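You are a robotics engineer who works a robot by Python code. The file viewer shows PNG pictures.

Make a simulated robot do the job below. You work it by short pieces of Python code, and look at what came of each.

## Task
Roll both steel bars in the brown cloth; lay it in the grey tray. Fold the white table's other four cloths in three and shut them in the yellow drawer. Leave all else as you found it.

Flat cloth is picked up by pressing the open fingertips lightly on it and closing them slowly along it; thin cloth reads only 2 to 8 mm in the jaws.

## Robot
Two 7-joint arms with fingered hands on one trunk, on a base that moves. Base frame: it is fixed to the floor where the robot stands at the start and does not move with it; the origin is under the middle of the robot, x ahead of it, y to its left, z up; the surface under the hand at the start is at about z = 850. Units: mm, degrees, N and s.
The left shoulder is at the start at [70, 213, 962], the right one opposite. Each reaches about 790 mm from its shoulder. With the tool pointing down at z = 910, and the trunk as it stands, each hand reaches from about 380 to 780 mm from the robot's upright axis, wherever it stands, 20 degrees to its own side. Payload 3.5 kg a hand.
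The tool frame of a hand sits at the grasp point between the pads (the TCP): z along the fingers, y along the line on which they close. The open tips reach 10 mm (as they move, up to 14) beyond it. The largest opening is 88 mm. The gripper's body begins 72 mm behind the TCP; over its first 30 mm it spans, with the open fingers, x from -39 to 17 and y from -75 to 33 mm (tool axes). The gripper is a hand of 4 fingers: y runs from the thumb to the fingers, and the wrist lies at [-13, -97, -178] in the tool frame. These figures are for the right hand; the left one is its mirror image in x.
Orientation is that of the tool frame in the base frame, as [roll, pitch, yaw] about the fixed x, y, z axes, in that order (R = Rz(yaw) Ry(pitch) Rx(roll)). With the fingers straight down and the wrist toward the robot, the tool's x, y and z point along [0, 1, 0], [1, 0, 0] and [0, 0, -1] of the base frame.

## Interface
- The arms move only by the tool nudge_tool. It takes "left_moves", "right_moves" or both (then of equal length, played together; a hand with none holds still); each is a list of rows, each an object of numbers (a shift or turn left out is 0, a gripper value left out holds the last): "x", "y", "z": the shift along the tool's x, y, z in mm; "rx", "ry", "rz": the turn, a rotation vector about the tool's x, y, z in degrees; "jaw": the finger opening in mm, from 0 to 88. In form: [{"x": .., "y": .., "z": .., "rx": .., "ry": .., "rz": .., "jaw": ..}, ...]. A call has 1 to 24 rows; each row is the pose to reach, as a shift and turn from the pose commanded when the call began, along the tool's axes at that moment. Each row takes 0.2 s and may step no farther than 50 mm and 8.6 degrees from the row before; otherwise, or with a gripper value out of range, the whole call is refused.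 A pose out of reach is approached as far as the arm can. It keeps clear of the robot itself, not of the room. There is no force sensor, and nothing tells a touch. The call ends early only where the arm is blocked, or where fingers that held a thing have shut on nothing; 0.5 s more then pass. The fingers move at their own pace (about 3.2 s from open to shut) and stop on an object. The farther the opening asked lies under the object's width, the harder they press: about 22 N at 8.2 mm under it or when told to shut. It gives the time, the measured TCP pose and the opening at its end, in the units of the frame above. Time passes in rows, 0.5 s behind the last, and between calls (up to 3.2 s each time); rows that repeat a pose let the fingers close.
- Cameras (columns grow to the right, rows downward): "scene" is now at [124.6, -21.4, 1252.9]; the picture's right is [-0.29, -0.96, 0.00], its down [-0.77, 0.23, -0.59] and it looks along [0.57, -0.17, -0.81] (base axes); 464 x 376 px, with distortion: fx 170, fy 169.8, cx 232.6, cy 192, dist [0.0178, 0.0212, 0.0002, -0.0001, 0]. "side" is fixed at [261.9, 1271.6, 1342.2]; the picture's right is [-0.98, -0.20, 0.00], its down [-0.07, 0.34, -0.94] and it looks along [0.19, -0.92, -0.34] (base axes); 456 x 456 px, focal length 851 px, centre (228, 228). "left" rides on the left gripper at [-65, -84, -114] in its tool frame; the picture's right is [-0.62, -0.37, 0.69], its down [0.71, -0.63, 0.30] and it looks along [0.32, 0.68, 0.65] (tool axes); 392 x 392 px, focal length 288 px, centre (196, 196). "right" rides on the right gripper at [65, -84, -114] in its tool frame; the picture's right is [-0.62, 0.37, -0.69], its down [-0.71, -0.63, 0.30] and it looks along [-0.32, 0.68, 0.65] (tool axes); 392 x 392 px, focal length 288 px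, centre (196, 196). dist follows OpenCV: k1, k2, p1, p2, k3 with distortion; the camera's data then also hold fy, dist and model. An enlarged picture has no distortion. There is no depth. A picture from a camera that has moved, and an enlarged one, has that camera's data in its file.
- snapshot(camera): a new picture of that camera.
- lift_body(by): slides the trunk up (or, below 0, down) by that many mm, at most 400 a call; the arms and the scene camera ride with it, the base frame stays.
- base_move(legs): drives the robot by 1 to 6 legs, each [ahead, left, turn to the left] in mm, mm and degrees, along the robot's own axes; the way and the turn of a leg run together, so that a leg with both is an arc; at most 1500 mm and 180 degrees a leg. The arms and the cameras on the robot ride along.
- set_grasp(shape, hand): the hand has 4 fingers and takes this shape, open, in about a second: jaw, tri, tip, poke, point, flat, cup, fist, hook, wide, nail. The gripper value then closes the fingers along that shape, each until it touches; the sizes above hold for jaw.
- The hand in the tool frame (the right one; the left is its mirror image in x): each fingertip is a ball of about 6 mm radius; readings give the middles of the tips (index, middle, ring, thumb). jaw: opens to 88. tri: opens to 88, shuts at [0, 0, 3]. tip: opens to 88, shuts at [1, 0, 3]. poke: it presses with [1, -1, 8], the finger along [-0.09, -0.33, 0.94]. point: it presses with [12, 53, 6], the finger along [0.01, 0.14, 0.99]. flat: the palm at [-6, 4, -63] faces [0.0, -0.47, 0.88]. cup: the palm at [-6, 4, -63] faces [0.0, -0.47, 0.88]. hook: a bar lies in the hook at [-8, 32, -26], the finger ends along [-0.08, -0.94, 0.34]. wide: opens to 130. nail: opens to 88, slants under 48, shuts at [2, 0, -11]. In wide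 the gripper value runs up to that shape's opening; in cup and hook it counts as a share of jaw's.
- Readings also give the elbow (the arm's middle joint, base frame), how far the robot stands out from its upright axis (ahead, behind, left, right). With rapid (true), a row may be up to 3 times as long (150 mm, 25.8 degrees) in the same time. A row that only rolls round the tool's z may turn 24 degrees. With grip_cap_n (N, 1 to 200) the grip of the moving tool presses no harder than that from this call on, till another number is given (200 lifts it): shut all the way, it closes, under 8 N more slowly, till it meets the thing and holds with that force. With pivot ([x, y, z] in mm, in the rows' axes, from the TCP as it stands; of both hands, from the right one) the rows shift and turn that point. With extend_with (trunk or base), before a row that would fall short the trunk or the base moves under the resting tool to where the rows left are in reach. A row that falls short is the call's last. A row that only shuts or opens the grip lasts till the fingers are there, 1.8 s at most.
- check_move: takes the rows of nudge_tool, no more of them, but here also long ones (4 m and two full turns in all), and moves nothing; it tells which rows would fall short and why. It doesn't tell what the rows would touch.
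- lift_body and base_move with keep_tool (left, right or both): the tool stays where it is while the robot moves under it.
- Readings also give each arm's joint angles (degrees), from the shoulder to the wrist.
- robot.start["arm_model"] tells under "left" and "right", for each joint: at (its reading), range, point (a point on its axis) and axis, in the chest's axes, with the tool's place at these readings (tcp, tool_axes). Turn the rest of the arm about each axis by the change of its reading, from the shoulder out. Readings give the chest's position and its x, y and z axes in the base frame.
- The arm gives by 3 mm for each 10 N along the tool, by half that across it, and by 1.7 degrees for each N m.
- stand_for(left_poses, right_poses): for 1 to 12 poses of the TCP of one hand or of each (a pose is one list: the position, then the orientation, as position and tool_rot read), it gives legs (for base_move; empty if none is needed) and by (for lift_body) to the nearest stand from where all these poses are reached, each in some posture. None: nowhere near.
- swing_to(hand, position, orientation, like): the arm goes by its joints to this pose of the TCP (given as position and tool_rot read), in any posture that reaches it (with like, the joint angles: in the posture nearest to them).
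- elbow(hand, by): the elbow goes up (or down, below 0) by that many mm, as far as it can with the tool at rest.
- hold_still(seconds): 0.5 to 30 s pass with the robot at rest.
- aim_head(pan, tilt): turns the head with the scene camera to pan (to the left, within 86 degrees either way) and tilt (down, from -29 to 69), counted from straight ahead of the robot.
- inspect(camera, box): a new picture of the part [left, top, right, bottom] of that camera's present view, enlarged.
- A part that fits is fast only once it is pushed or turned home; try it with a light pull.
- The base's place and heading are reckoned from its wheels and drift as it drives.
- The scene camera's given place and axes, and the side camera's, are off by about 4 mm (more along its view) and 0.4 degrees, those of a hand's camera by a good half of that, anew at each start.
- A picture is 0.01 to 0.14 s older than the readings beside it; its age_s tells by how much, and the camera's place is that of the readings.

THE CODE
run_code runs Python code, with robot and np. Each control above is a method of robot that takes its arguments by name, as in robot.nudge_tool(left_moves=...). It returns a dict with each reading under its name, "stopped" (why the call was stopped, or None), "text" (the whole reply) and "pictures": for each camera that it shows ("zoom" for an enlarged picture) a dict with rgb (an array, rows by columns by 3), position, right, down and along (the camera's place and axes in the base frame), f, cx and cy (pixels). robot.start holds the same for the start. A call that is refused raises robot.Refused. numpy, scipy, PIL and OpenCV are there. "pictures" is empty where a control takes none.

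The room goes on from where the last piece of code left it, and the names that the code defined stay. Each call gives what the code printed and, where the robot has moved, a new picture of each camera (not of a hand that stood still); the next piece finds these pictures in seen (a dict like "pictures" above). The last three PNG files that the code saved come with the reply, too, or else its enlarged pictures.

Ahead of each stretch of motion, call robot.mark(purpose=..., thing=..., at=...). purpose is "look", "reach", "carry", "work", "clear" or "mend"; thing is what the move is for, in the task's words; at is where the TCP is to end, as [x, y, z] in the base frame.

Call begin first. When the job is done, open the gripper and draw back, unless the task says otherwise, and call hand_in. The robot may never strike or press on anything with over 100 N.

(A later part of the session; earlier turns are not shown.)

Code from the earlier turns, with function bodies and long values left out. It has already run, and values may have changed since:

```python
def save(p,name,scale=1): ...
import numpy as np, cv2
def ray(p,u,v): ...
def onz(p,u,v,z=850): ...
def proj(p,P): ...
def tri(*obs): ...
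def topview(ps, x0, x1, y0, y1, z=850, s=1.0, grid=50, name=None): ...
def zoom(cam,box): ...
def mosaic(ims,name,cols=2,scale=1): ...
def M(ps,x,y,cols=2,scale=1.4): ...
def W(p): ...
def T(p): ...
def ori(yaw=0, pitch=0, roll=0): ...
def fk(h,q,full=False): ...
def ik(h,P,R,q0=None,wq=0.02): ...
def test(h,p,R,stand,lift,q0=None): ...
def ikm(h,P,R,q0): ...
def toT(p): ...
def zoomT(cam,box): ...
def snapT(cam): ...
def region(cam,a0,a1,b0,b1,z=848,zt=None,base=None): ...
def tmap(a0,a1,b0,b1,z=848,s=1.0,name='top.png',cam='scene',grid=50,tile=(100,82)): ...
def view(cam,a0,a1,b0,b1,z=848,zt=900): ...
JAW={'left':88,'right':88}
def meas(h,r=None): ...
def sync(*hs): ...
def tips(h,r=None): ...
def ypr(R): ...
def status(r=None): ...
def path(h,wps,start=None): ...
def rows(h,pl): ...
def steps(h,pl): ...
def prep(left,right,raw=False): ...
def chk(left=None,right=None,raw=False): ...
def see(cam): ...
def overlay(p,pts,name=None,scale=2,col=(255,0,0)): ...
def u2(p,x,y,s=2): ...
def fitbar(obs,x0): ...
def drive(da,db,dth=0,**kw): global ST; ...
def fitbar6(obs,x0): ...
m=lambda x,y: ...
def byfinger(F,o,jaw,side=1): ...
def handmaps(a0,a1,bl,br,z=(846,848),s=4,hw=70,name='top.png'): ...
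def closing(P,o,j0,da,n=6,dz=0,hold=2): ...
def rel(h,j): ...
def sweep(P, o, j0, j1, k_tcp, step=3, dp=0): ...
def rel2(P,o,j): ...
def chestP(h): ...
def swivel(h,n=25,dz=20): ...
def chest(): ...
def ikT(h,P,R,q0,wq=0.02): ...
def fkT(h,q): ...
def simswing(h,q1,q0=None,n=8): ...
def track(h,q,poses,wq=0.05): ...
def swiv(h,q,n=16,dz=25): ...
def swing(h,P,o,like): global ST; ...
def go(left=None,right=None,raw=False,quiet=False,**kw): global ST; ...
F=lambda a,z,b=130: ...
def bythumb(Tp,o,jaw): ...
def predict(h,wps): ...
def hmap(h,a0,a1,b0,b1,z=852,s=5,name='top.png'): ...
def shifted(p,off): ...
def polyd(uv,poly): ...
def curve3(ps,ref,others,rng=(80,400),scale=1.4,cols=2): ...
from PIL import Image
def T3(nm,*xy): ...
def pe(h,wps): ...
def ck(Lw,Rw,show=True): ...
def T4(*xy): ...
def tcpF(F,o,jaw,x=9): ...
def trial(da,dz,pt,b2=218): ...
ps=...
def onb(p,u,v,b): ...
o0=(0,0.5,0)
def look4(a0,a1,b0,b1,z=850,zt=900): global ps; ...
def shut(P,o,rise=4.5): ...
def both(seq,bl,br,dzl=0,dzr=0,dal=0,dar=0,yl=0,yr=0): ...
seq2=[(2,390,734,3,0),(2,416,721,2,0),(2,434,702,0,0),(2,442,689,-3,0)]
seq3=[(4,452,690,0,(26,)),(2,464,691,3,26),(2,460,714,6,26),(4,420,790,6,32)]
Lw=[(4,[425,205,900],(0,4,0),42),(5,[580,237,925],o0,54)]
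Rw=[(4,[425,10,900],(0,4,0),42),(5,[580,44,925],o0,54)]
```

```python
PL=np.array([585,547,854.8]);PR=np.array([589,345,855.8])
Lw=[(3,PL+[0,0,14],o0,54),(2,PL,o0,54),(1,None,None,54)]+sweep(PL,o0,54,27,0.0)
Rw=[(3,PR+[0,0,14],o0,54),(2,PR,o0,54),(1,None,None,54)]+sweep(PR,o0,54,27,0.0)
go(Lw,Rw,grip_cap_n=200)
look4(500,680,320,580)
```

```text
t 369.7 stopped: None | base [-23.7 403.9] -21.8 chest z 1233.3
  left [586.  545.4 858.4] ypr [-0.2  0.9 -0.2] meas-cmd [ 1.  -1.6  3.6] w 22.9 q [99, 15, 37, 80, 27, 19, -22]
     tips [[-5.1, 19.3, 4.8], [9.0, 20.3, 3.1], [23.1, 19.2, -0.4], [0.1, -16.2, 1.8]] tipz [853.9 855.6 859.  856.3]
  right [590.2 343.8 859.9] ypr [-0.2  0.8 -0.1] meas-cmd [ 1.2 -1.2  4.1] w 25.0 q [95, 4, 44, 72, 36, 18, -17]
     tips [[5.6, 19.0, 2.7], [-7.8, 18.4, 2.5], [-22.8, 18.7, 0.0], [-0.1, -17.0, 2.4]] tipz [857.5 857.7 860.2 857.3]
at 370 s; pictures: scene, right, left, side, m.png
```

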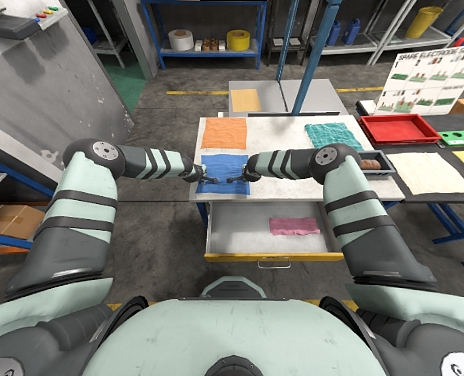

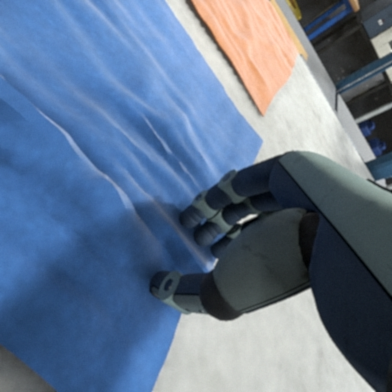

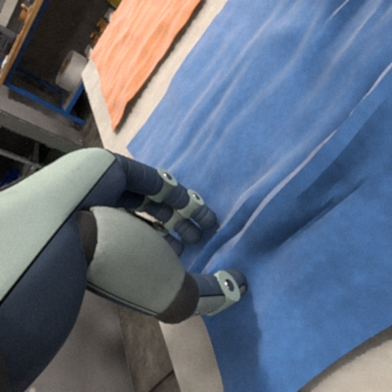

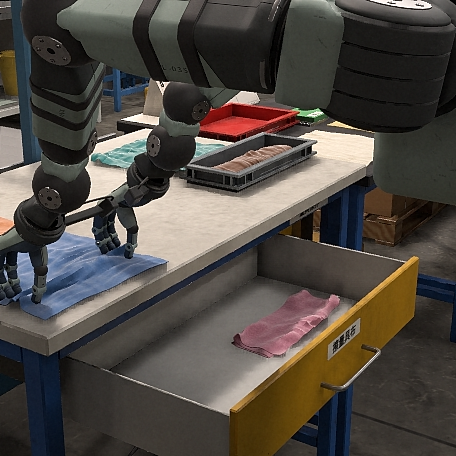

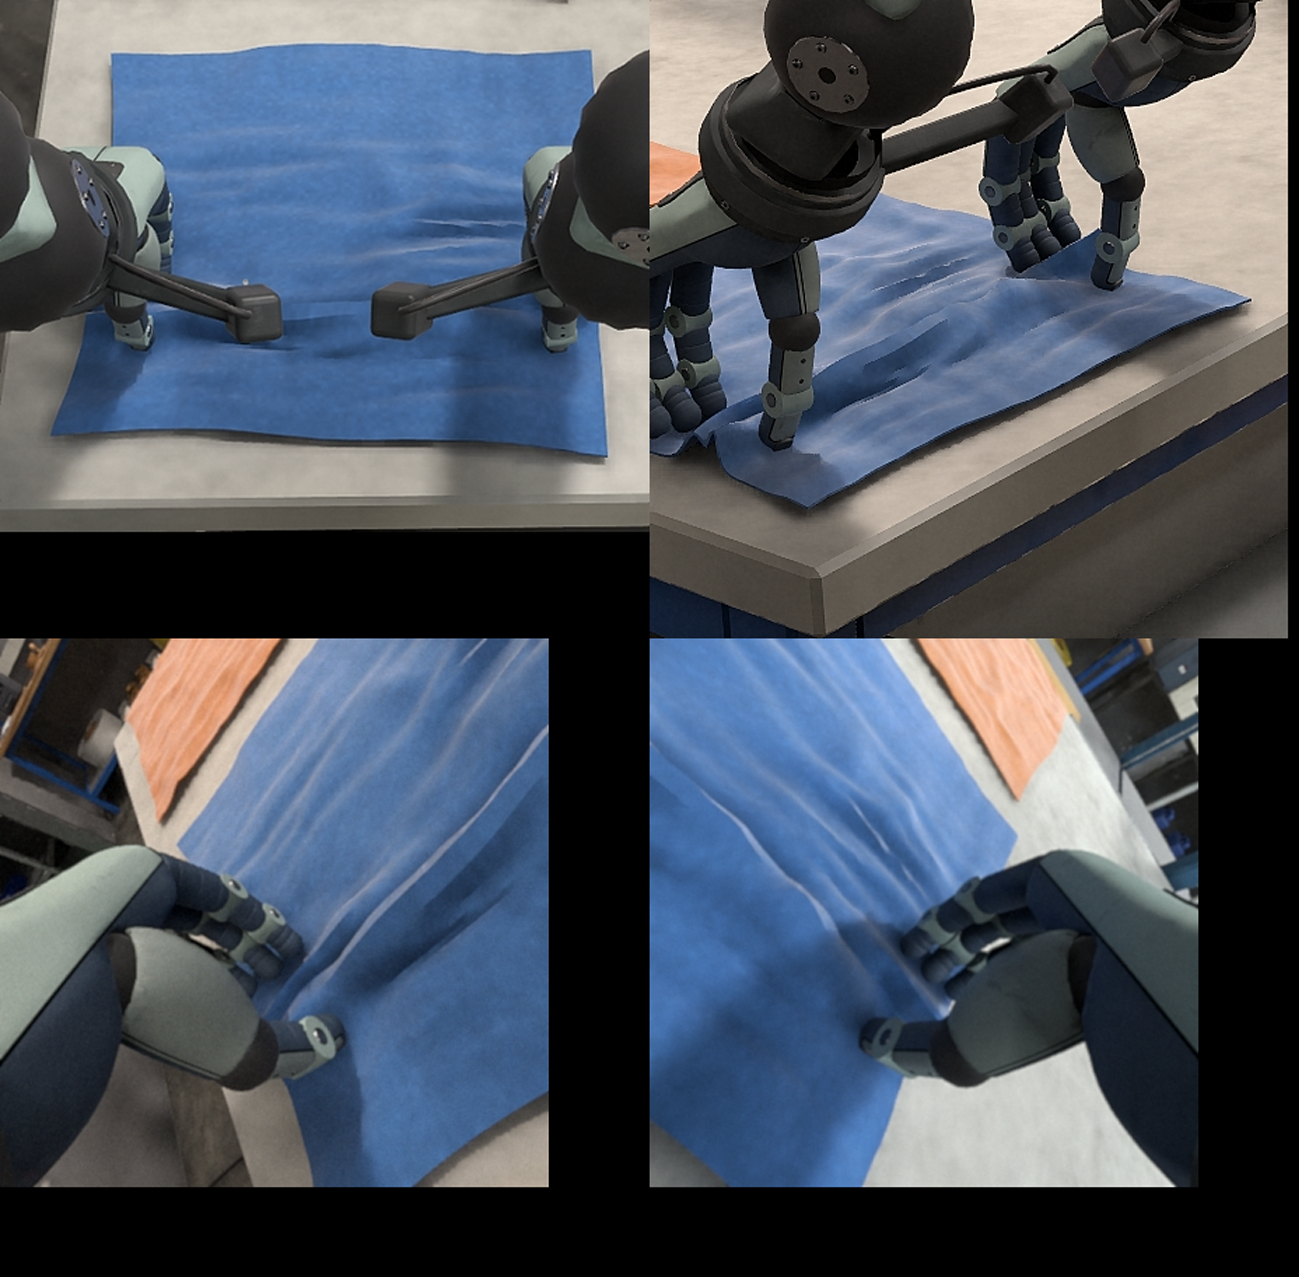

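```python
go(shut(PL,o0,3.2),shut(PR,o0,3.6),grip_cap_n=14)
go([(4,PL+[0,0,45],o0,0)],[(4,PR+[0,0,44],o0,0)])
look4(500,680,320,580)
```

```text
t 372.9 stopped: None | base [-23.7 403.9] -21.8 chest z 1233.4
  left [585.2 546.  859.3] ypr [-0.2  0.7 -0.1] meas-cmd [ 0.2 -1.   1.3] w 4.2 q [99, 15, 37, 81, 27, 19, -22]
     tips [[-4.0, 8.0, 3.2], [8.7, 5.6, 3.3], [22.6, 2.0, 1.4], [-1.7, -5.0, 1.5]] tipz [856.2 856.1 857.9 857.7]
  right [588.8 344.2 860.9] ypr [-0.1  0.6 -0.2] meas-cmd [-0.2 -0.8  1.5] w 5.7 q [96, 4, 44, 72, 37, 18, -17]
     tips [[6.0, 7.1, 2.3], [-10.2, 8.3, 2.6], [-23.0, 3.0, 0.3], [1.4, -4.8, 0.7]] tipz [858.7 858.4 860.7 860.1]
t 375.0 stopped: None | base [-23.7 403.9] -21.8 chest z 1233.1
  left [584.4 546.2 901.5] ypr [-0.1  0.6 -0.1] meas-cmd [-0.6 -0.8  1.7] w 4.2 q [106, 17, 38, 86, 31, 18, -20]
     tips [[-5.9, 8.1, 2.4], [8.7, 5.6, 3.3], [22.6, 2.0, 1.4], [-1.9, -5.5, 1.7]] tipz [899.2 898.2 900.1 899.7]
  right [587.8 344.5 901.1] ypr [-0.2  0.5 -0.2] meas-cmd [-1.2 -0.5  1.3] w 5.2 q [102, 6, 46, 78, 40, 17, -15]
     tips [[4.3, 8.2, 3.2], [-9.0, 7.0, 3.4], [-24.0, 2.4, 0.8], [1.4, -4.8, 0.7]] tipz [898.  897.8 900.4 900.4]
at 375 s; pictures: scene, right, left, side, m.png
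```

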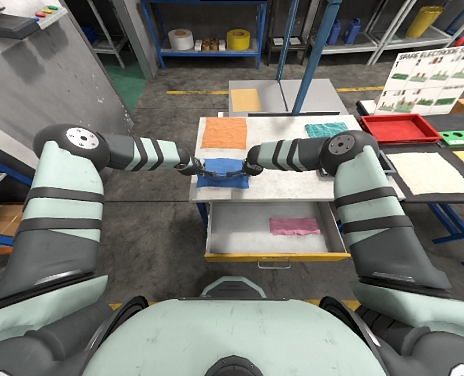

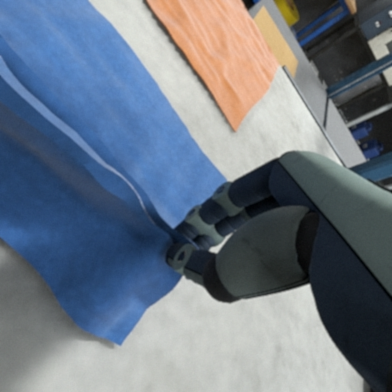

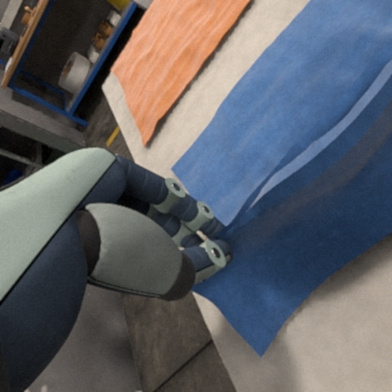

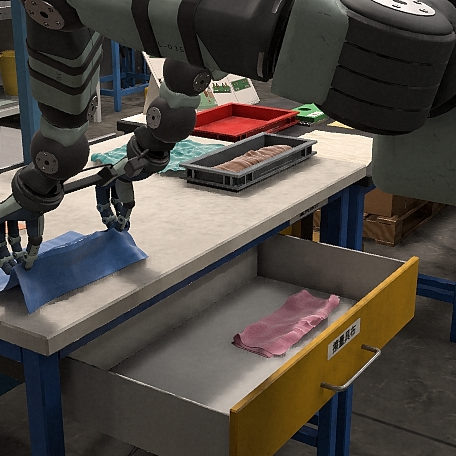

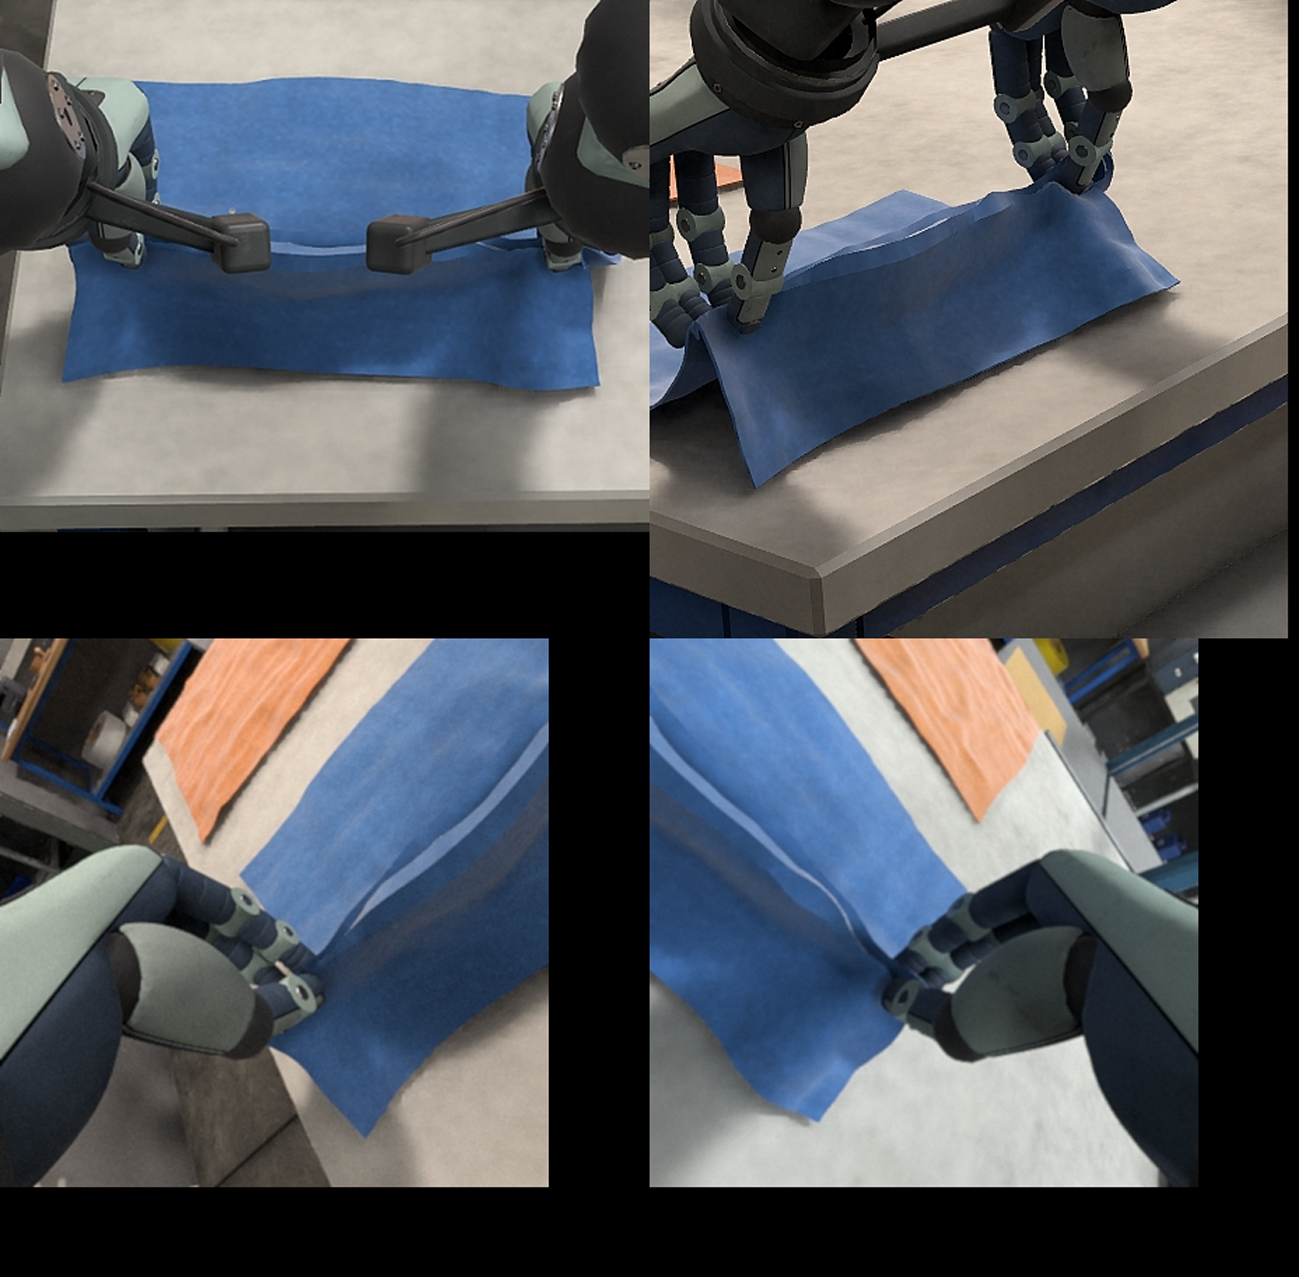

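```python
robot.mark(purpose="carry",thing="blue cloth",at=W([455,470,845]).tolist())
Lw=[(5,[560,535,1015],(0,3,0),0),(5,[440,470,1010],(0,6,0),0)]
Rw=[(5,[562,332,1015],(0,3,0),0),(5,[440,267,1010],(0,6,0),0)]
print(pe('left',Lw)[1],pe('right',Rw)[1])
if ck(Lw,Rw):
    go(Lw,Rw)
    look4(400,480,240,500,840,1030)
```

```text
left end q [128.   7.  50. 126.  58.  27.  23.] maxerr 0.0 max q6 27 right end q [127.  25.  47. 132.  56.  33.   9.] maxerr 0.0 max q6 33
    ['every row is in reach']
t 377.5 stopped: None | base [-23.7 403.9] -21.8 chest z 1232.8
  left [ 437.8  466.3 1012.4] ypr [-0.3  6.2  0.1] meas-cmd [-2.2 -3.7  2.4] w 2.5 q [127, 8, 52, 126, 60, 28, 23]
     tips [[-4.3, 8.1, 3.5], [11.0, 5.8, 3.5], [23.8, 1.5, 0.9], [-0.7, -5.1, 1.5]] tipz [1009.8 1009.6 1011.7 1010.4]
  right [ 437.2  263.5 1011.9] ypr [0.  6.  0.3] meas-cmd [-2.8 -3.5  1.9] w 5.2 q [126, 27, 49, 133, 58, 33, 8]
     tips [[4.3, 8.2, 3.2], [-9.0, 7.0, 3.4], [-24.0, 2.4, 0.8], [1.4, -4.8, 0.7]] tipz [1009.6 1009.2 1011.2 1010.7]
at 378 s; pictures: scene, right, left, side, m.png
```

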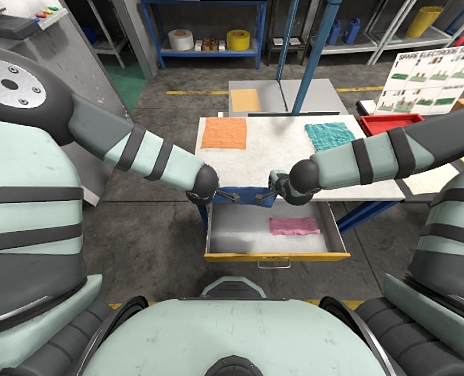

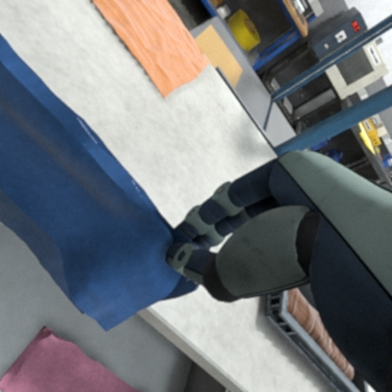

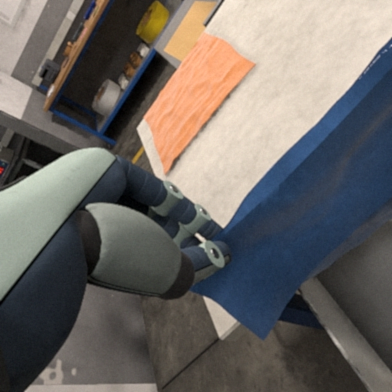

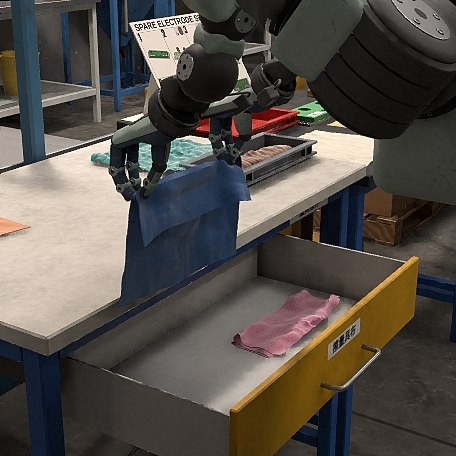

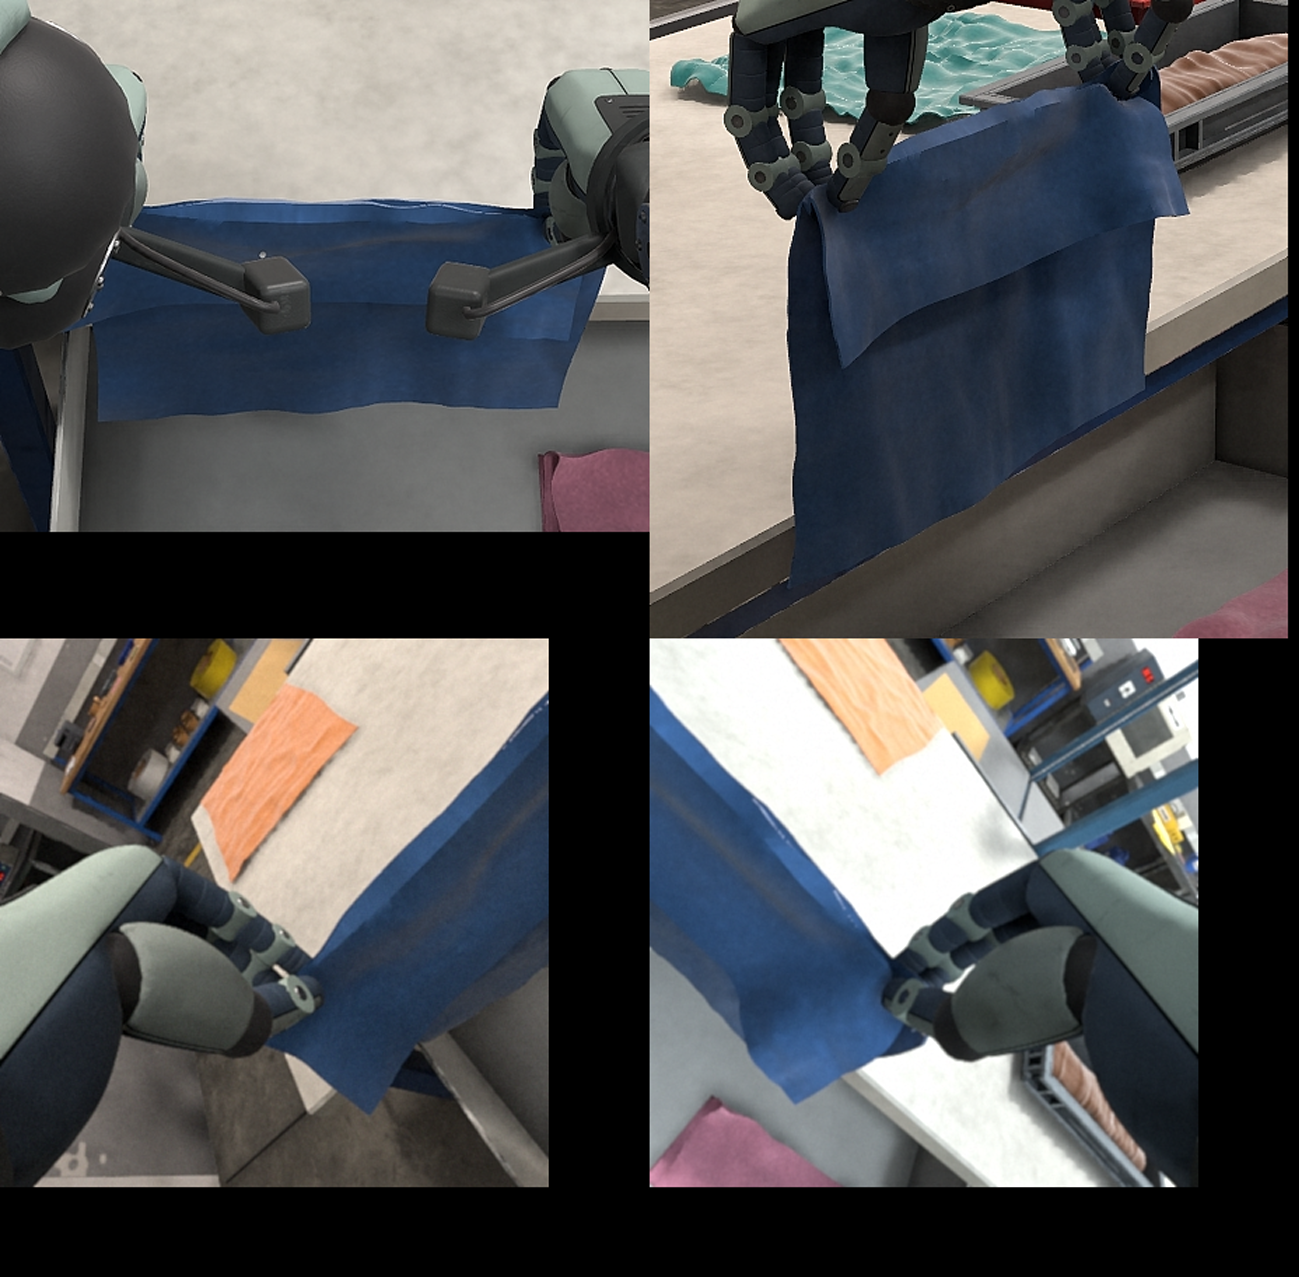

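```python
ps2=[shifted(ps[0],np.array([5,3,0.])),ps[1],ps[2],ps[3]]
print('short R',T4((571,340),(1189,213)),'long R',T4((558,407),(1144,390)),'long L',T4((98,421),(790,592)),sep='\n')
for nm,xy,b in (('crestL',(812,195),492),('shortL',(845,369),492),('thumbL',(843,203),462),('thumbR',(1125,90),270),('longmid',(985,495),366),('shortmid',(1010,272),366),('crestmid',(985,110),366)):
    print(nm,np.round(onb(*M(ps2,*xy),b),1))
print(tips('left')[3],tips('right')[3])
zs=[zoomT('side',[115,170,175,230]),zoomT('side',[200,130,260,190]),zoomT('left',[170,170,290,290]),zoomT('right',[110,170,230,290])]
mosaic([np.clip(z['rgb'].astype(float)*1.7,0,255).astype(np.uint8) for z in zs],'m.png',2,1.4)
```

```text
short R
(array([410.5, 254.5, 946.1]), [1.9, 1.9])
long R
(array([430.5, 243.8, 848.2]), [11.6, 11.6])
long L
(array([430.1, 498.6, 842.4]), [17.0, 17.0])
crestL [ 435.6  492.  1014.7]
shortL [422.4 492.  945.8]
thumbL [ 445.   462.  1001.7]
thumbR [ 437.3  270.  1004.3]
longmid [448.6 366.  838.9]
shortmid [433.2 366.  946.8]
crestmid [ 444.9  366.  1016.8]
[ 432.91044627  465.63915047 1010.35675822] [ 432.47131007  264.90075824 1010.70944482]
at 381 s; pictures: m.png
```

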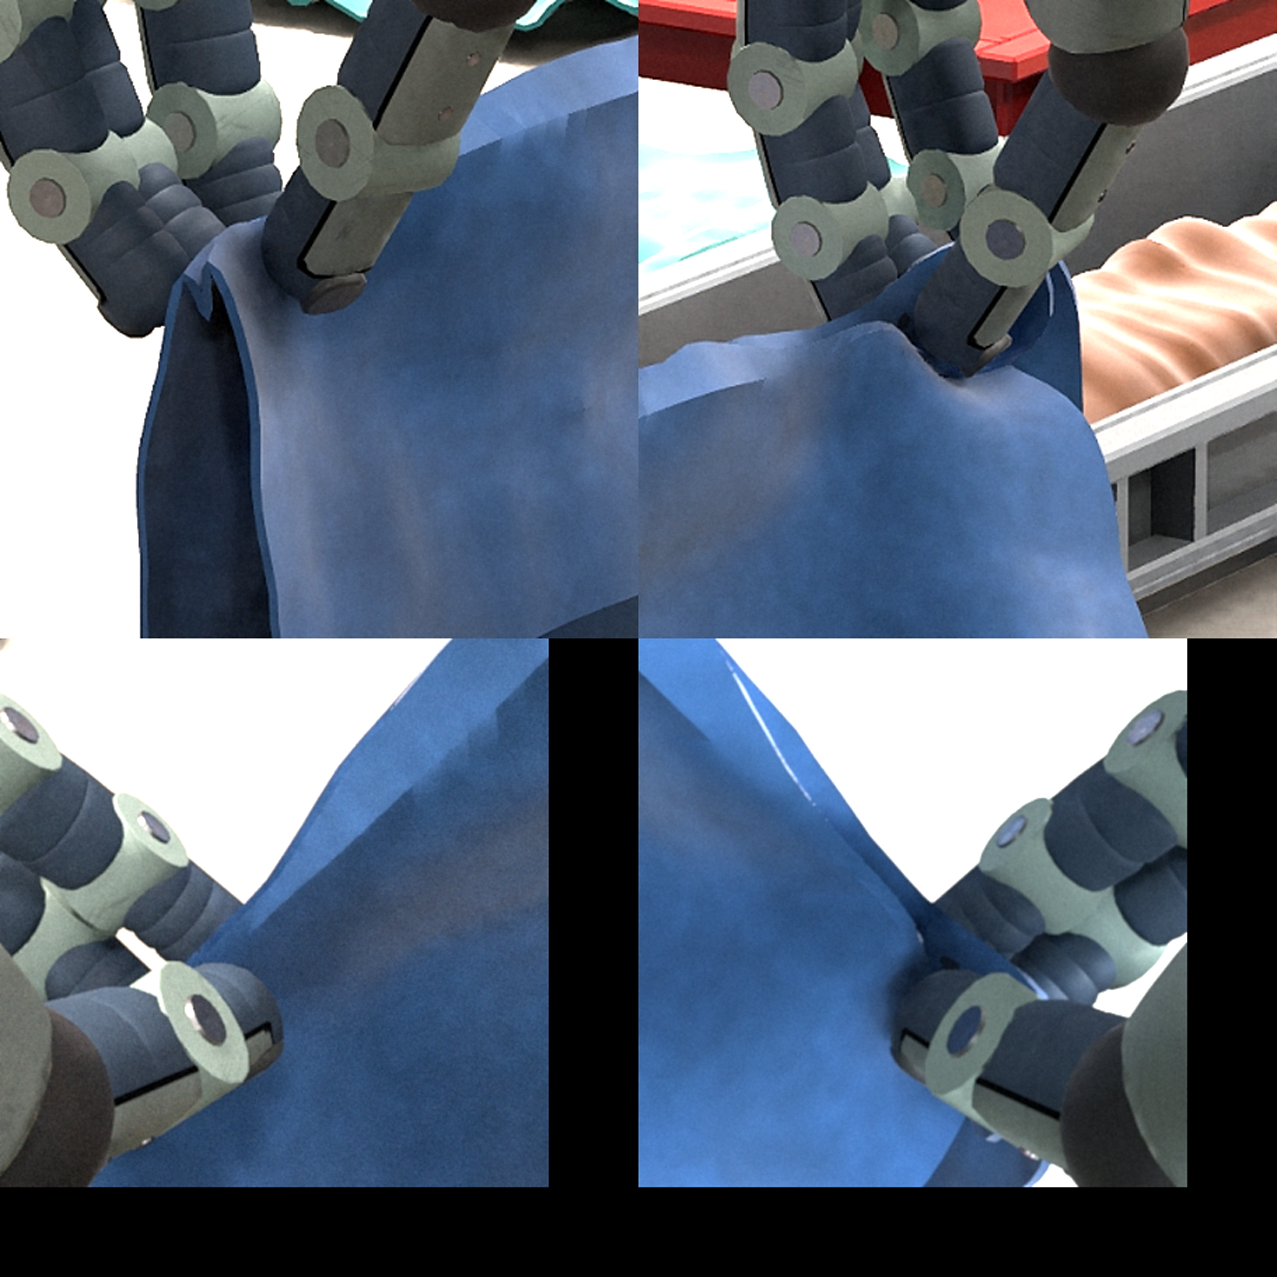

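```python
seq1=[(3,446,925,12,0),(3,455,851,15,0),(2,437,825,12,0),(5,363,748,3,0)]
Lw,Rw=both(seq1,469,266)
print(pe('left',Lw)[1],pe('right',Rw)[1])
if ck(Lw,Rw):
    robot.mark(purpose="work",thing="blue cloth",at=W([448,469,688]).tolist())
    go(Lw,Rw)
    look4(340,480,230,510,665,750)
    tmap(300,520,200,540,z=668,s=3,name='top.png')
```

```text
left end q [ 83.  -7.  30. 103.  49.  56.  25.] maxerr 0.0 max q6 56 right end q [ 85.  10.  25. 110.  26.  63.  -1.] maxerr 0.1 max q6 63
    ['every row is in reach']
t 384.2 stopped: None | base [-23.7 403.9] -21.8 chest z 1233.8
  left [361.8 468.  749.7] ypr [-0.2  3.   0. ] meas-cmd [-1.2 -1.   1.7] w 2.5 q [83, -8, 30, 104, 51, 56, 28]
     tips [[-4.3, 8.1, 3.5], [11.0, 5.8, 3.5], [23.8, 1.5, 0.9], [-0.7, -5.1, 1.5]] tipz [746.6 746.5 748.9 747.9]
  right [360.9 264.8 748.7] ypr [0.  3.  0.1] meas-cmd [-2.1 -1.2  0.7] w 5.2 q [84, 12, 26, 111, 23, 65, -6]
     tips [[4.3, 8.2, 3.2], [-9.0, 7.0, 3.4], [-24.0, 2.4, 0.8], [1.4, -4.8, 0.7]] tipz [745.9 745.7 748.  747.8]
at 384 s; pictures: scene, right, left, side, m.png, top.png
```

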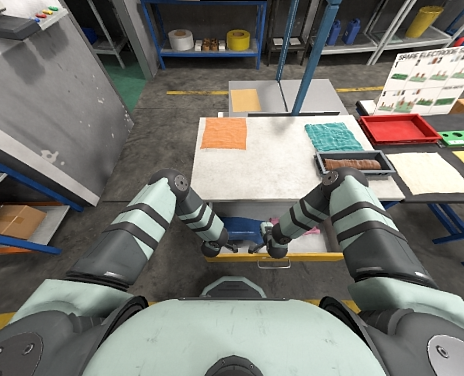

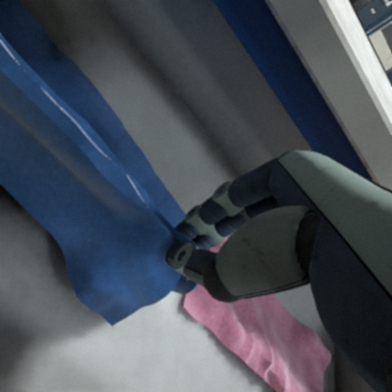

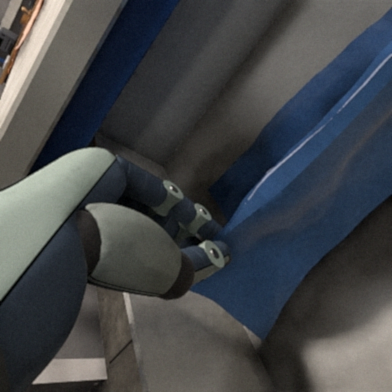

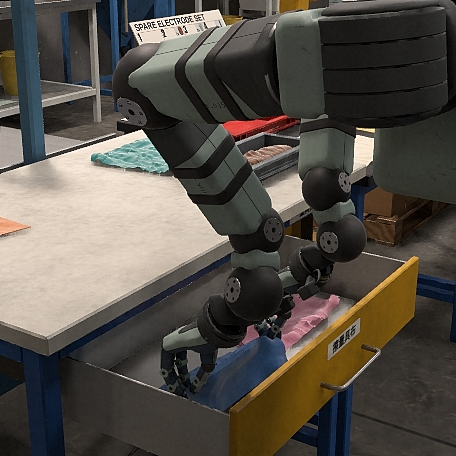

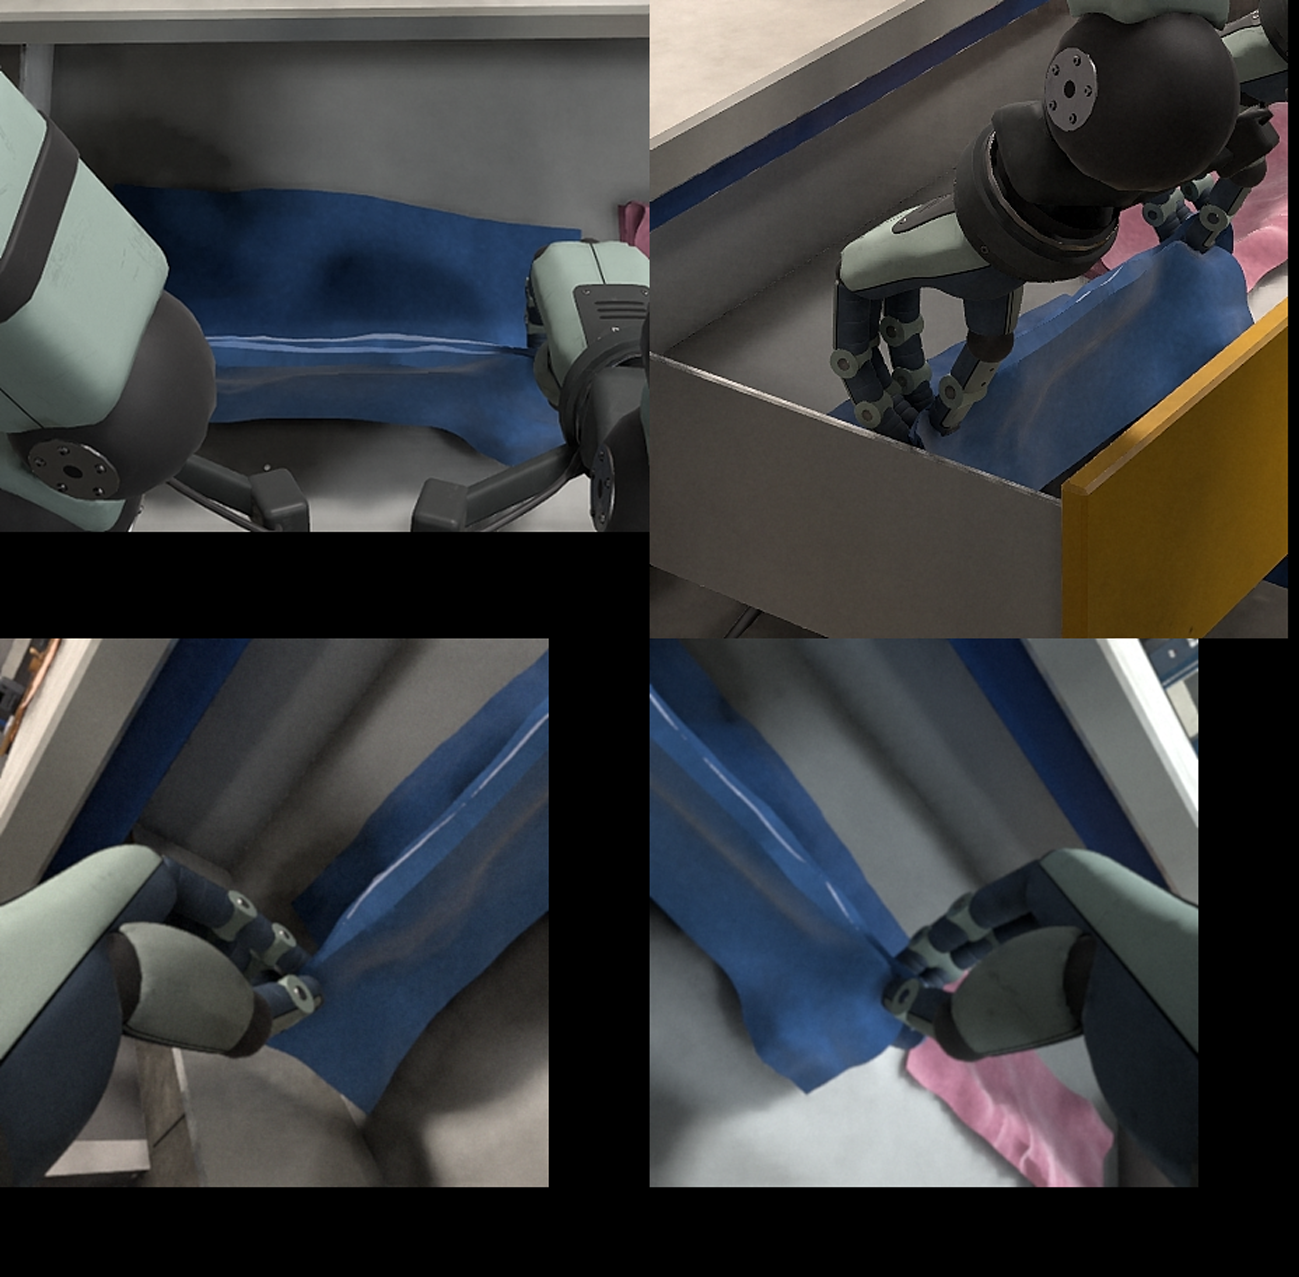

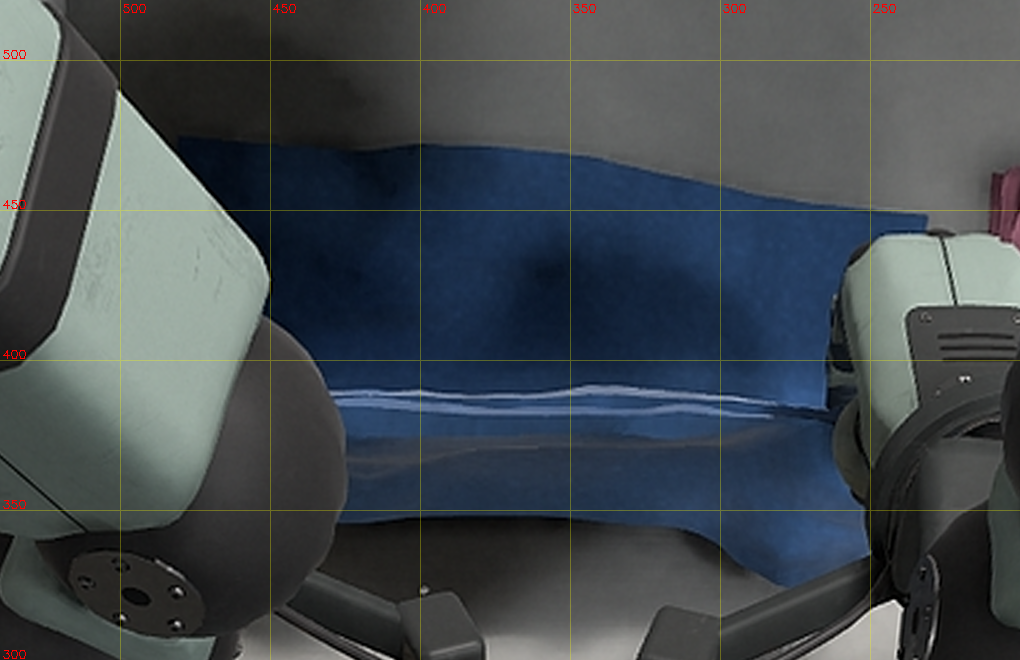

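```python
Lw=[(2,[396,469,746],(0,3,0),0),(2,[428,468,732],(0,3,0),0),(2,[452,467,709],(0,3,0),0),(2,[464,466,688],(0,3,0),0)]
Rw=[(2,[388,266,744],(0,3,0),0),(2,[414,265,729],(0,3,0),0),(2,[434,264,707],(0,1,0),0),(2,[445,263,687],(0,0,0),0)]
go(Lw,Rw)
look4(340,500,230,510,665,720)
tmap(300,540,200,540,z=672,s=3,name='top.png')
```

```text
t 386.4 stopped: None | base [-23.7 403.9] -21.8 chest z 1233.8
  left [462.7 465.1 689.8] ypr [-0.2  2.9  0.1] meas-cmd [-1.3 -0.9  1.8] w 2.5 q [77, -11, 18, 74, 25, 38, 7]
     tips [[-4.3, 8.1, 3.5], [11.0, 5.8, 3.5], [23.8, 1.5, 0.9], [-0.7, -5.1, 1.5]] tipz [686.7 686.6 689.  688. ]
  right [443.8 262.2 689. ] ypr [0.1 0.1 0.3] meas-cmd [-1.2 -0.8  2. ] w 5.2 q [79, 7, 21, 84, 12, 43, -12]
     tips [[4.3, 8.2, 3.2], [-9.0, 7.0, 3.4], [-24.0, 2.4, 0.8], [1.4, -4.8, 0.7]] tipz [685.8 685.6 688.1 688.3]
at 386 s; pictures: scene, right, left, side, m.png, top.png
```

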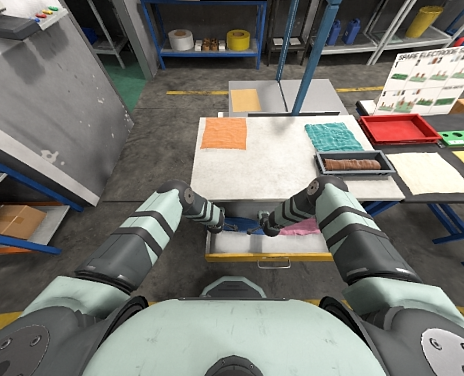

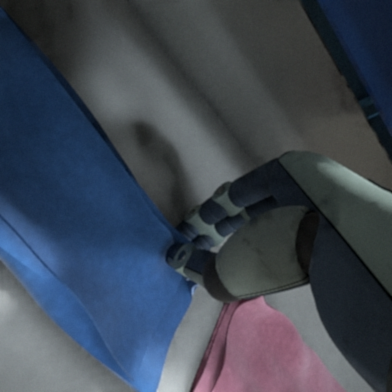

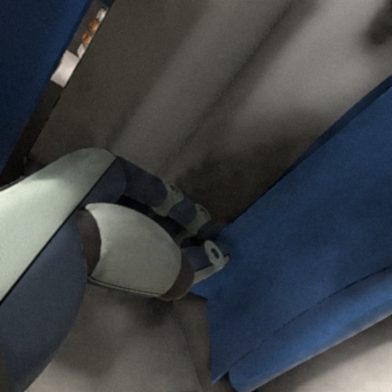

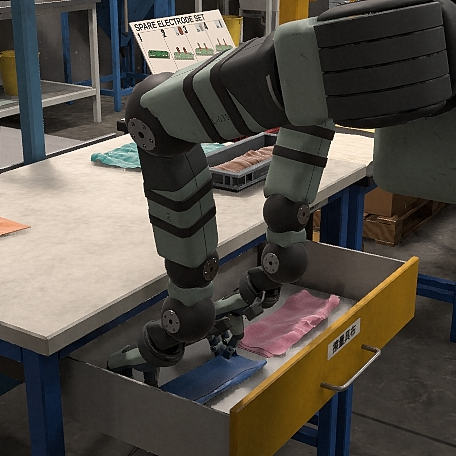

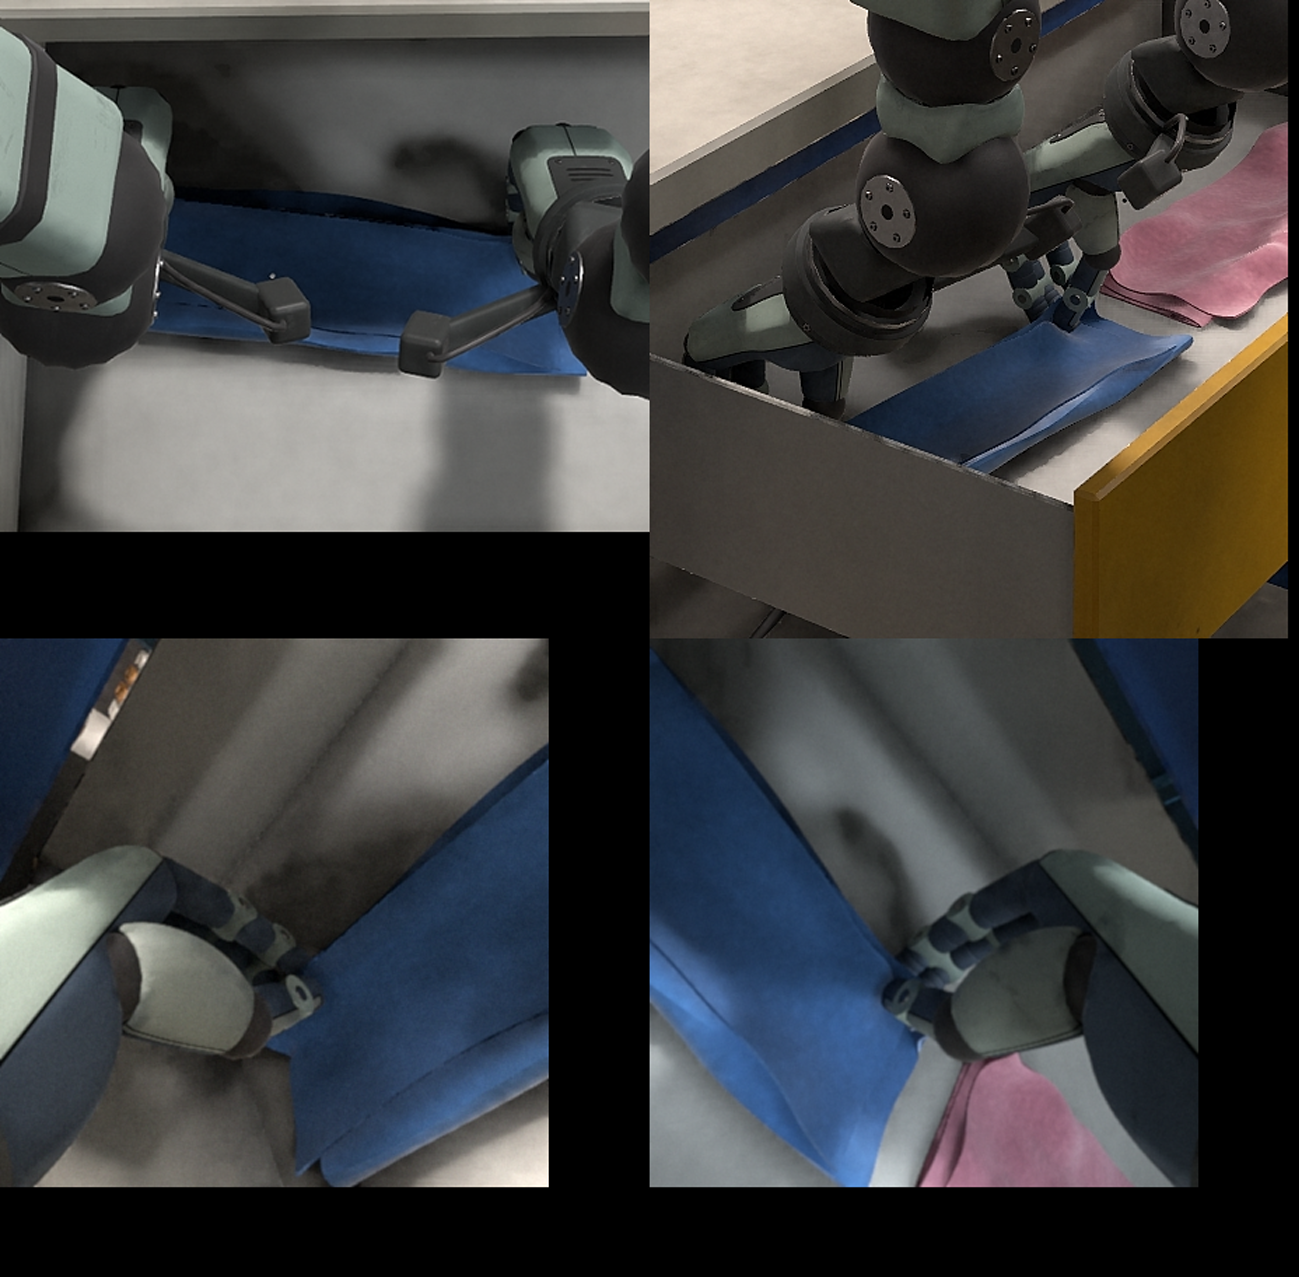

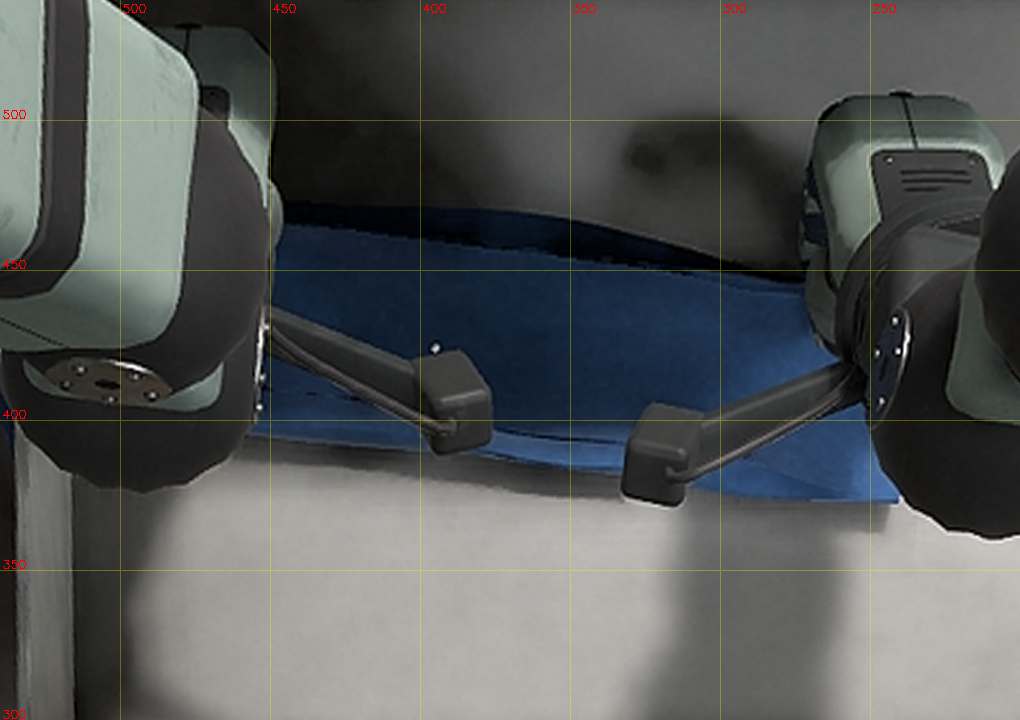

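```python
robot.mark(purpose="clear",thing="blue cloth",at=W([420,466,790]).tolist())
JAW['left']=3;JAW['right']=5
Lw=[(1,[468,466,684],(0,5,0),0),(4,[477,466,686],(0,8,0),(22,)),(2,[474,466,712],(0,10,0),22),(4,[420,466,790],(0,8,0),32)]
Rw=[(1,[450,263,683],(0,2,0),0),(4,[460,263,685],(0,5,0),(22,)),(2,[458,263,712],(0,8,0),22),(4,[420,263,790],(0,8,0),32)]
go(Lw,Rw)
look4(340,500,230,510,665,700)
```

```text
t 389.9 stopped: None | base [-23.7 403.9] -21.8 chest z 1233.2
  left [418.  466.  790.7] ypr [-0.3  8.2  0.1] meas-cmd [-2.   0.   0.7] w 32.1 q [90, -6, 32, 104, 50, 55, 24]
     tips [[-4.6, 21.5, 2.7], [9.6, 21.7, 3.1], [23.6, 21.6, 0.3], [-0.3, -21.9, 3.0]] tipz [791.1 790.7 793.5 784.6]
  right [418.4 261.5 791.2] ypr [-0.1  7.9  0.1] meas-cmd [-1.6 -1.5  1.2] w 31.1 q [92, 14, 27, 112, 23, 62, -8]
     tips [[5.3, 22.1, 3.1], [-10.0, 20.9, 2.8], [-22.8, 22.0, 0.4], [0.3, -23.4, 2.2]] tipz [791.2 791.3 793.8 785.8]
at 390 s; pictures: scene, right, left, side, m.png
```

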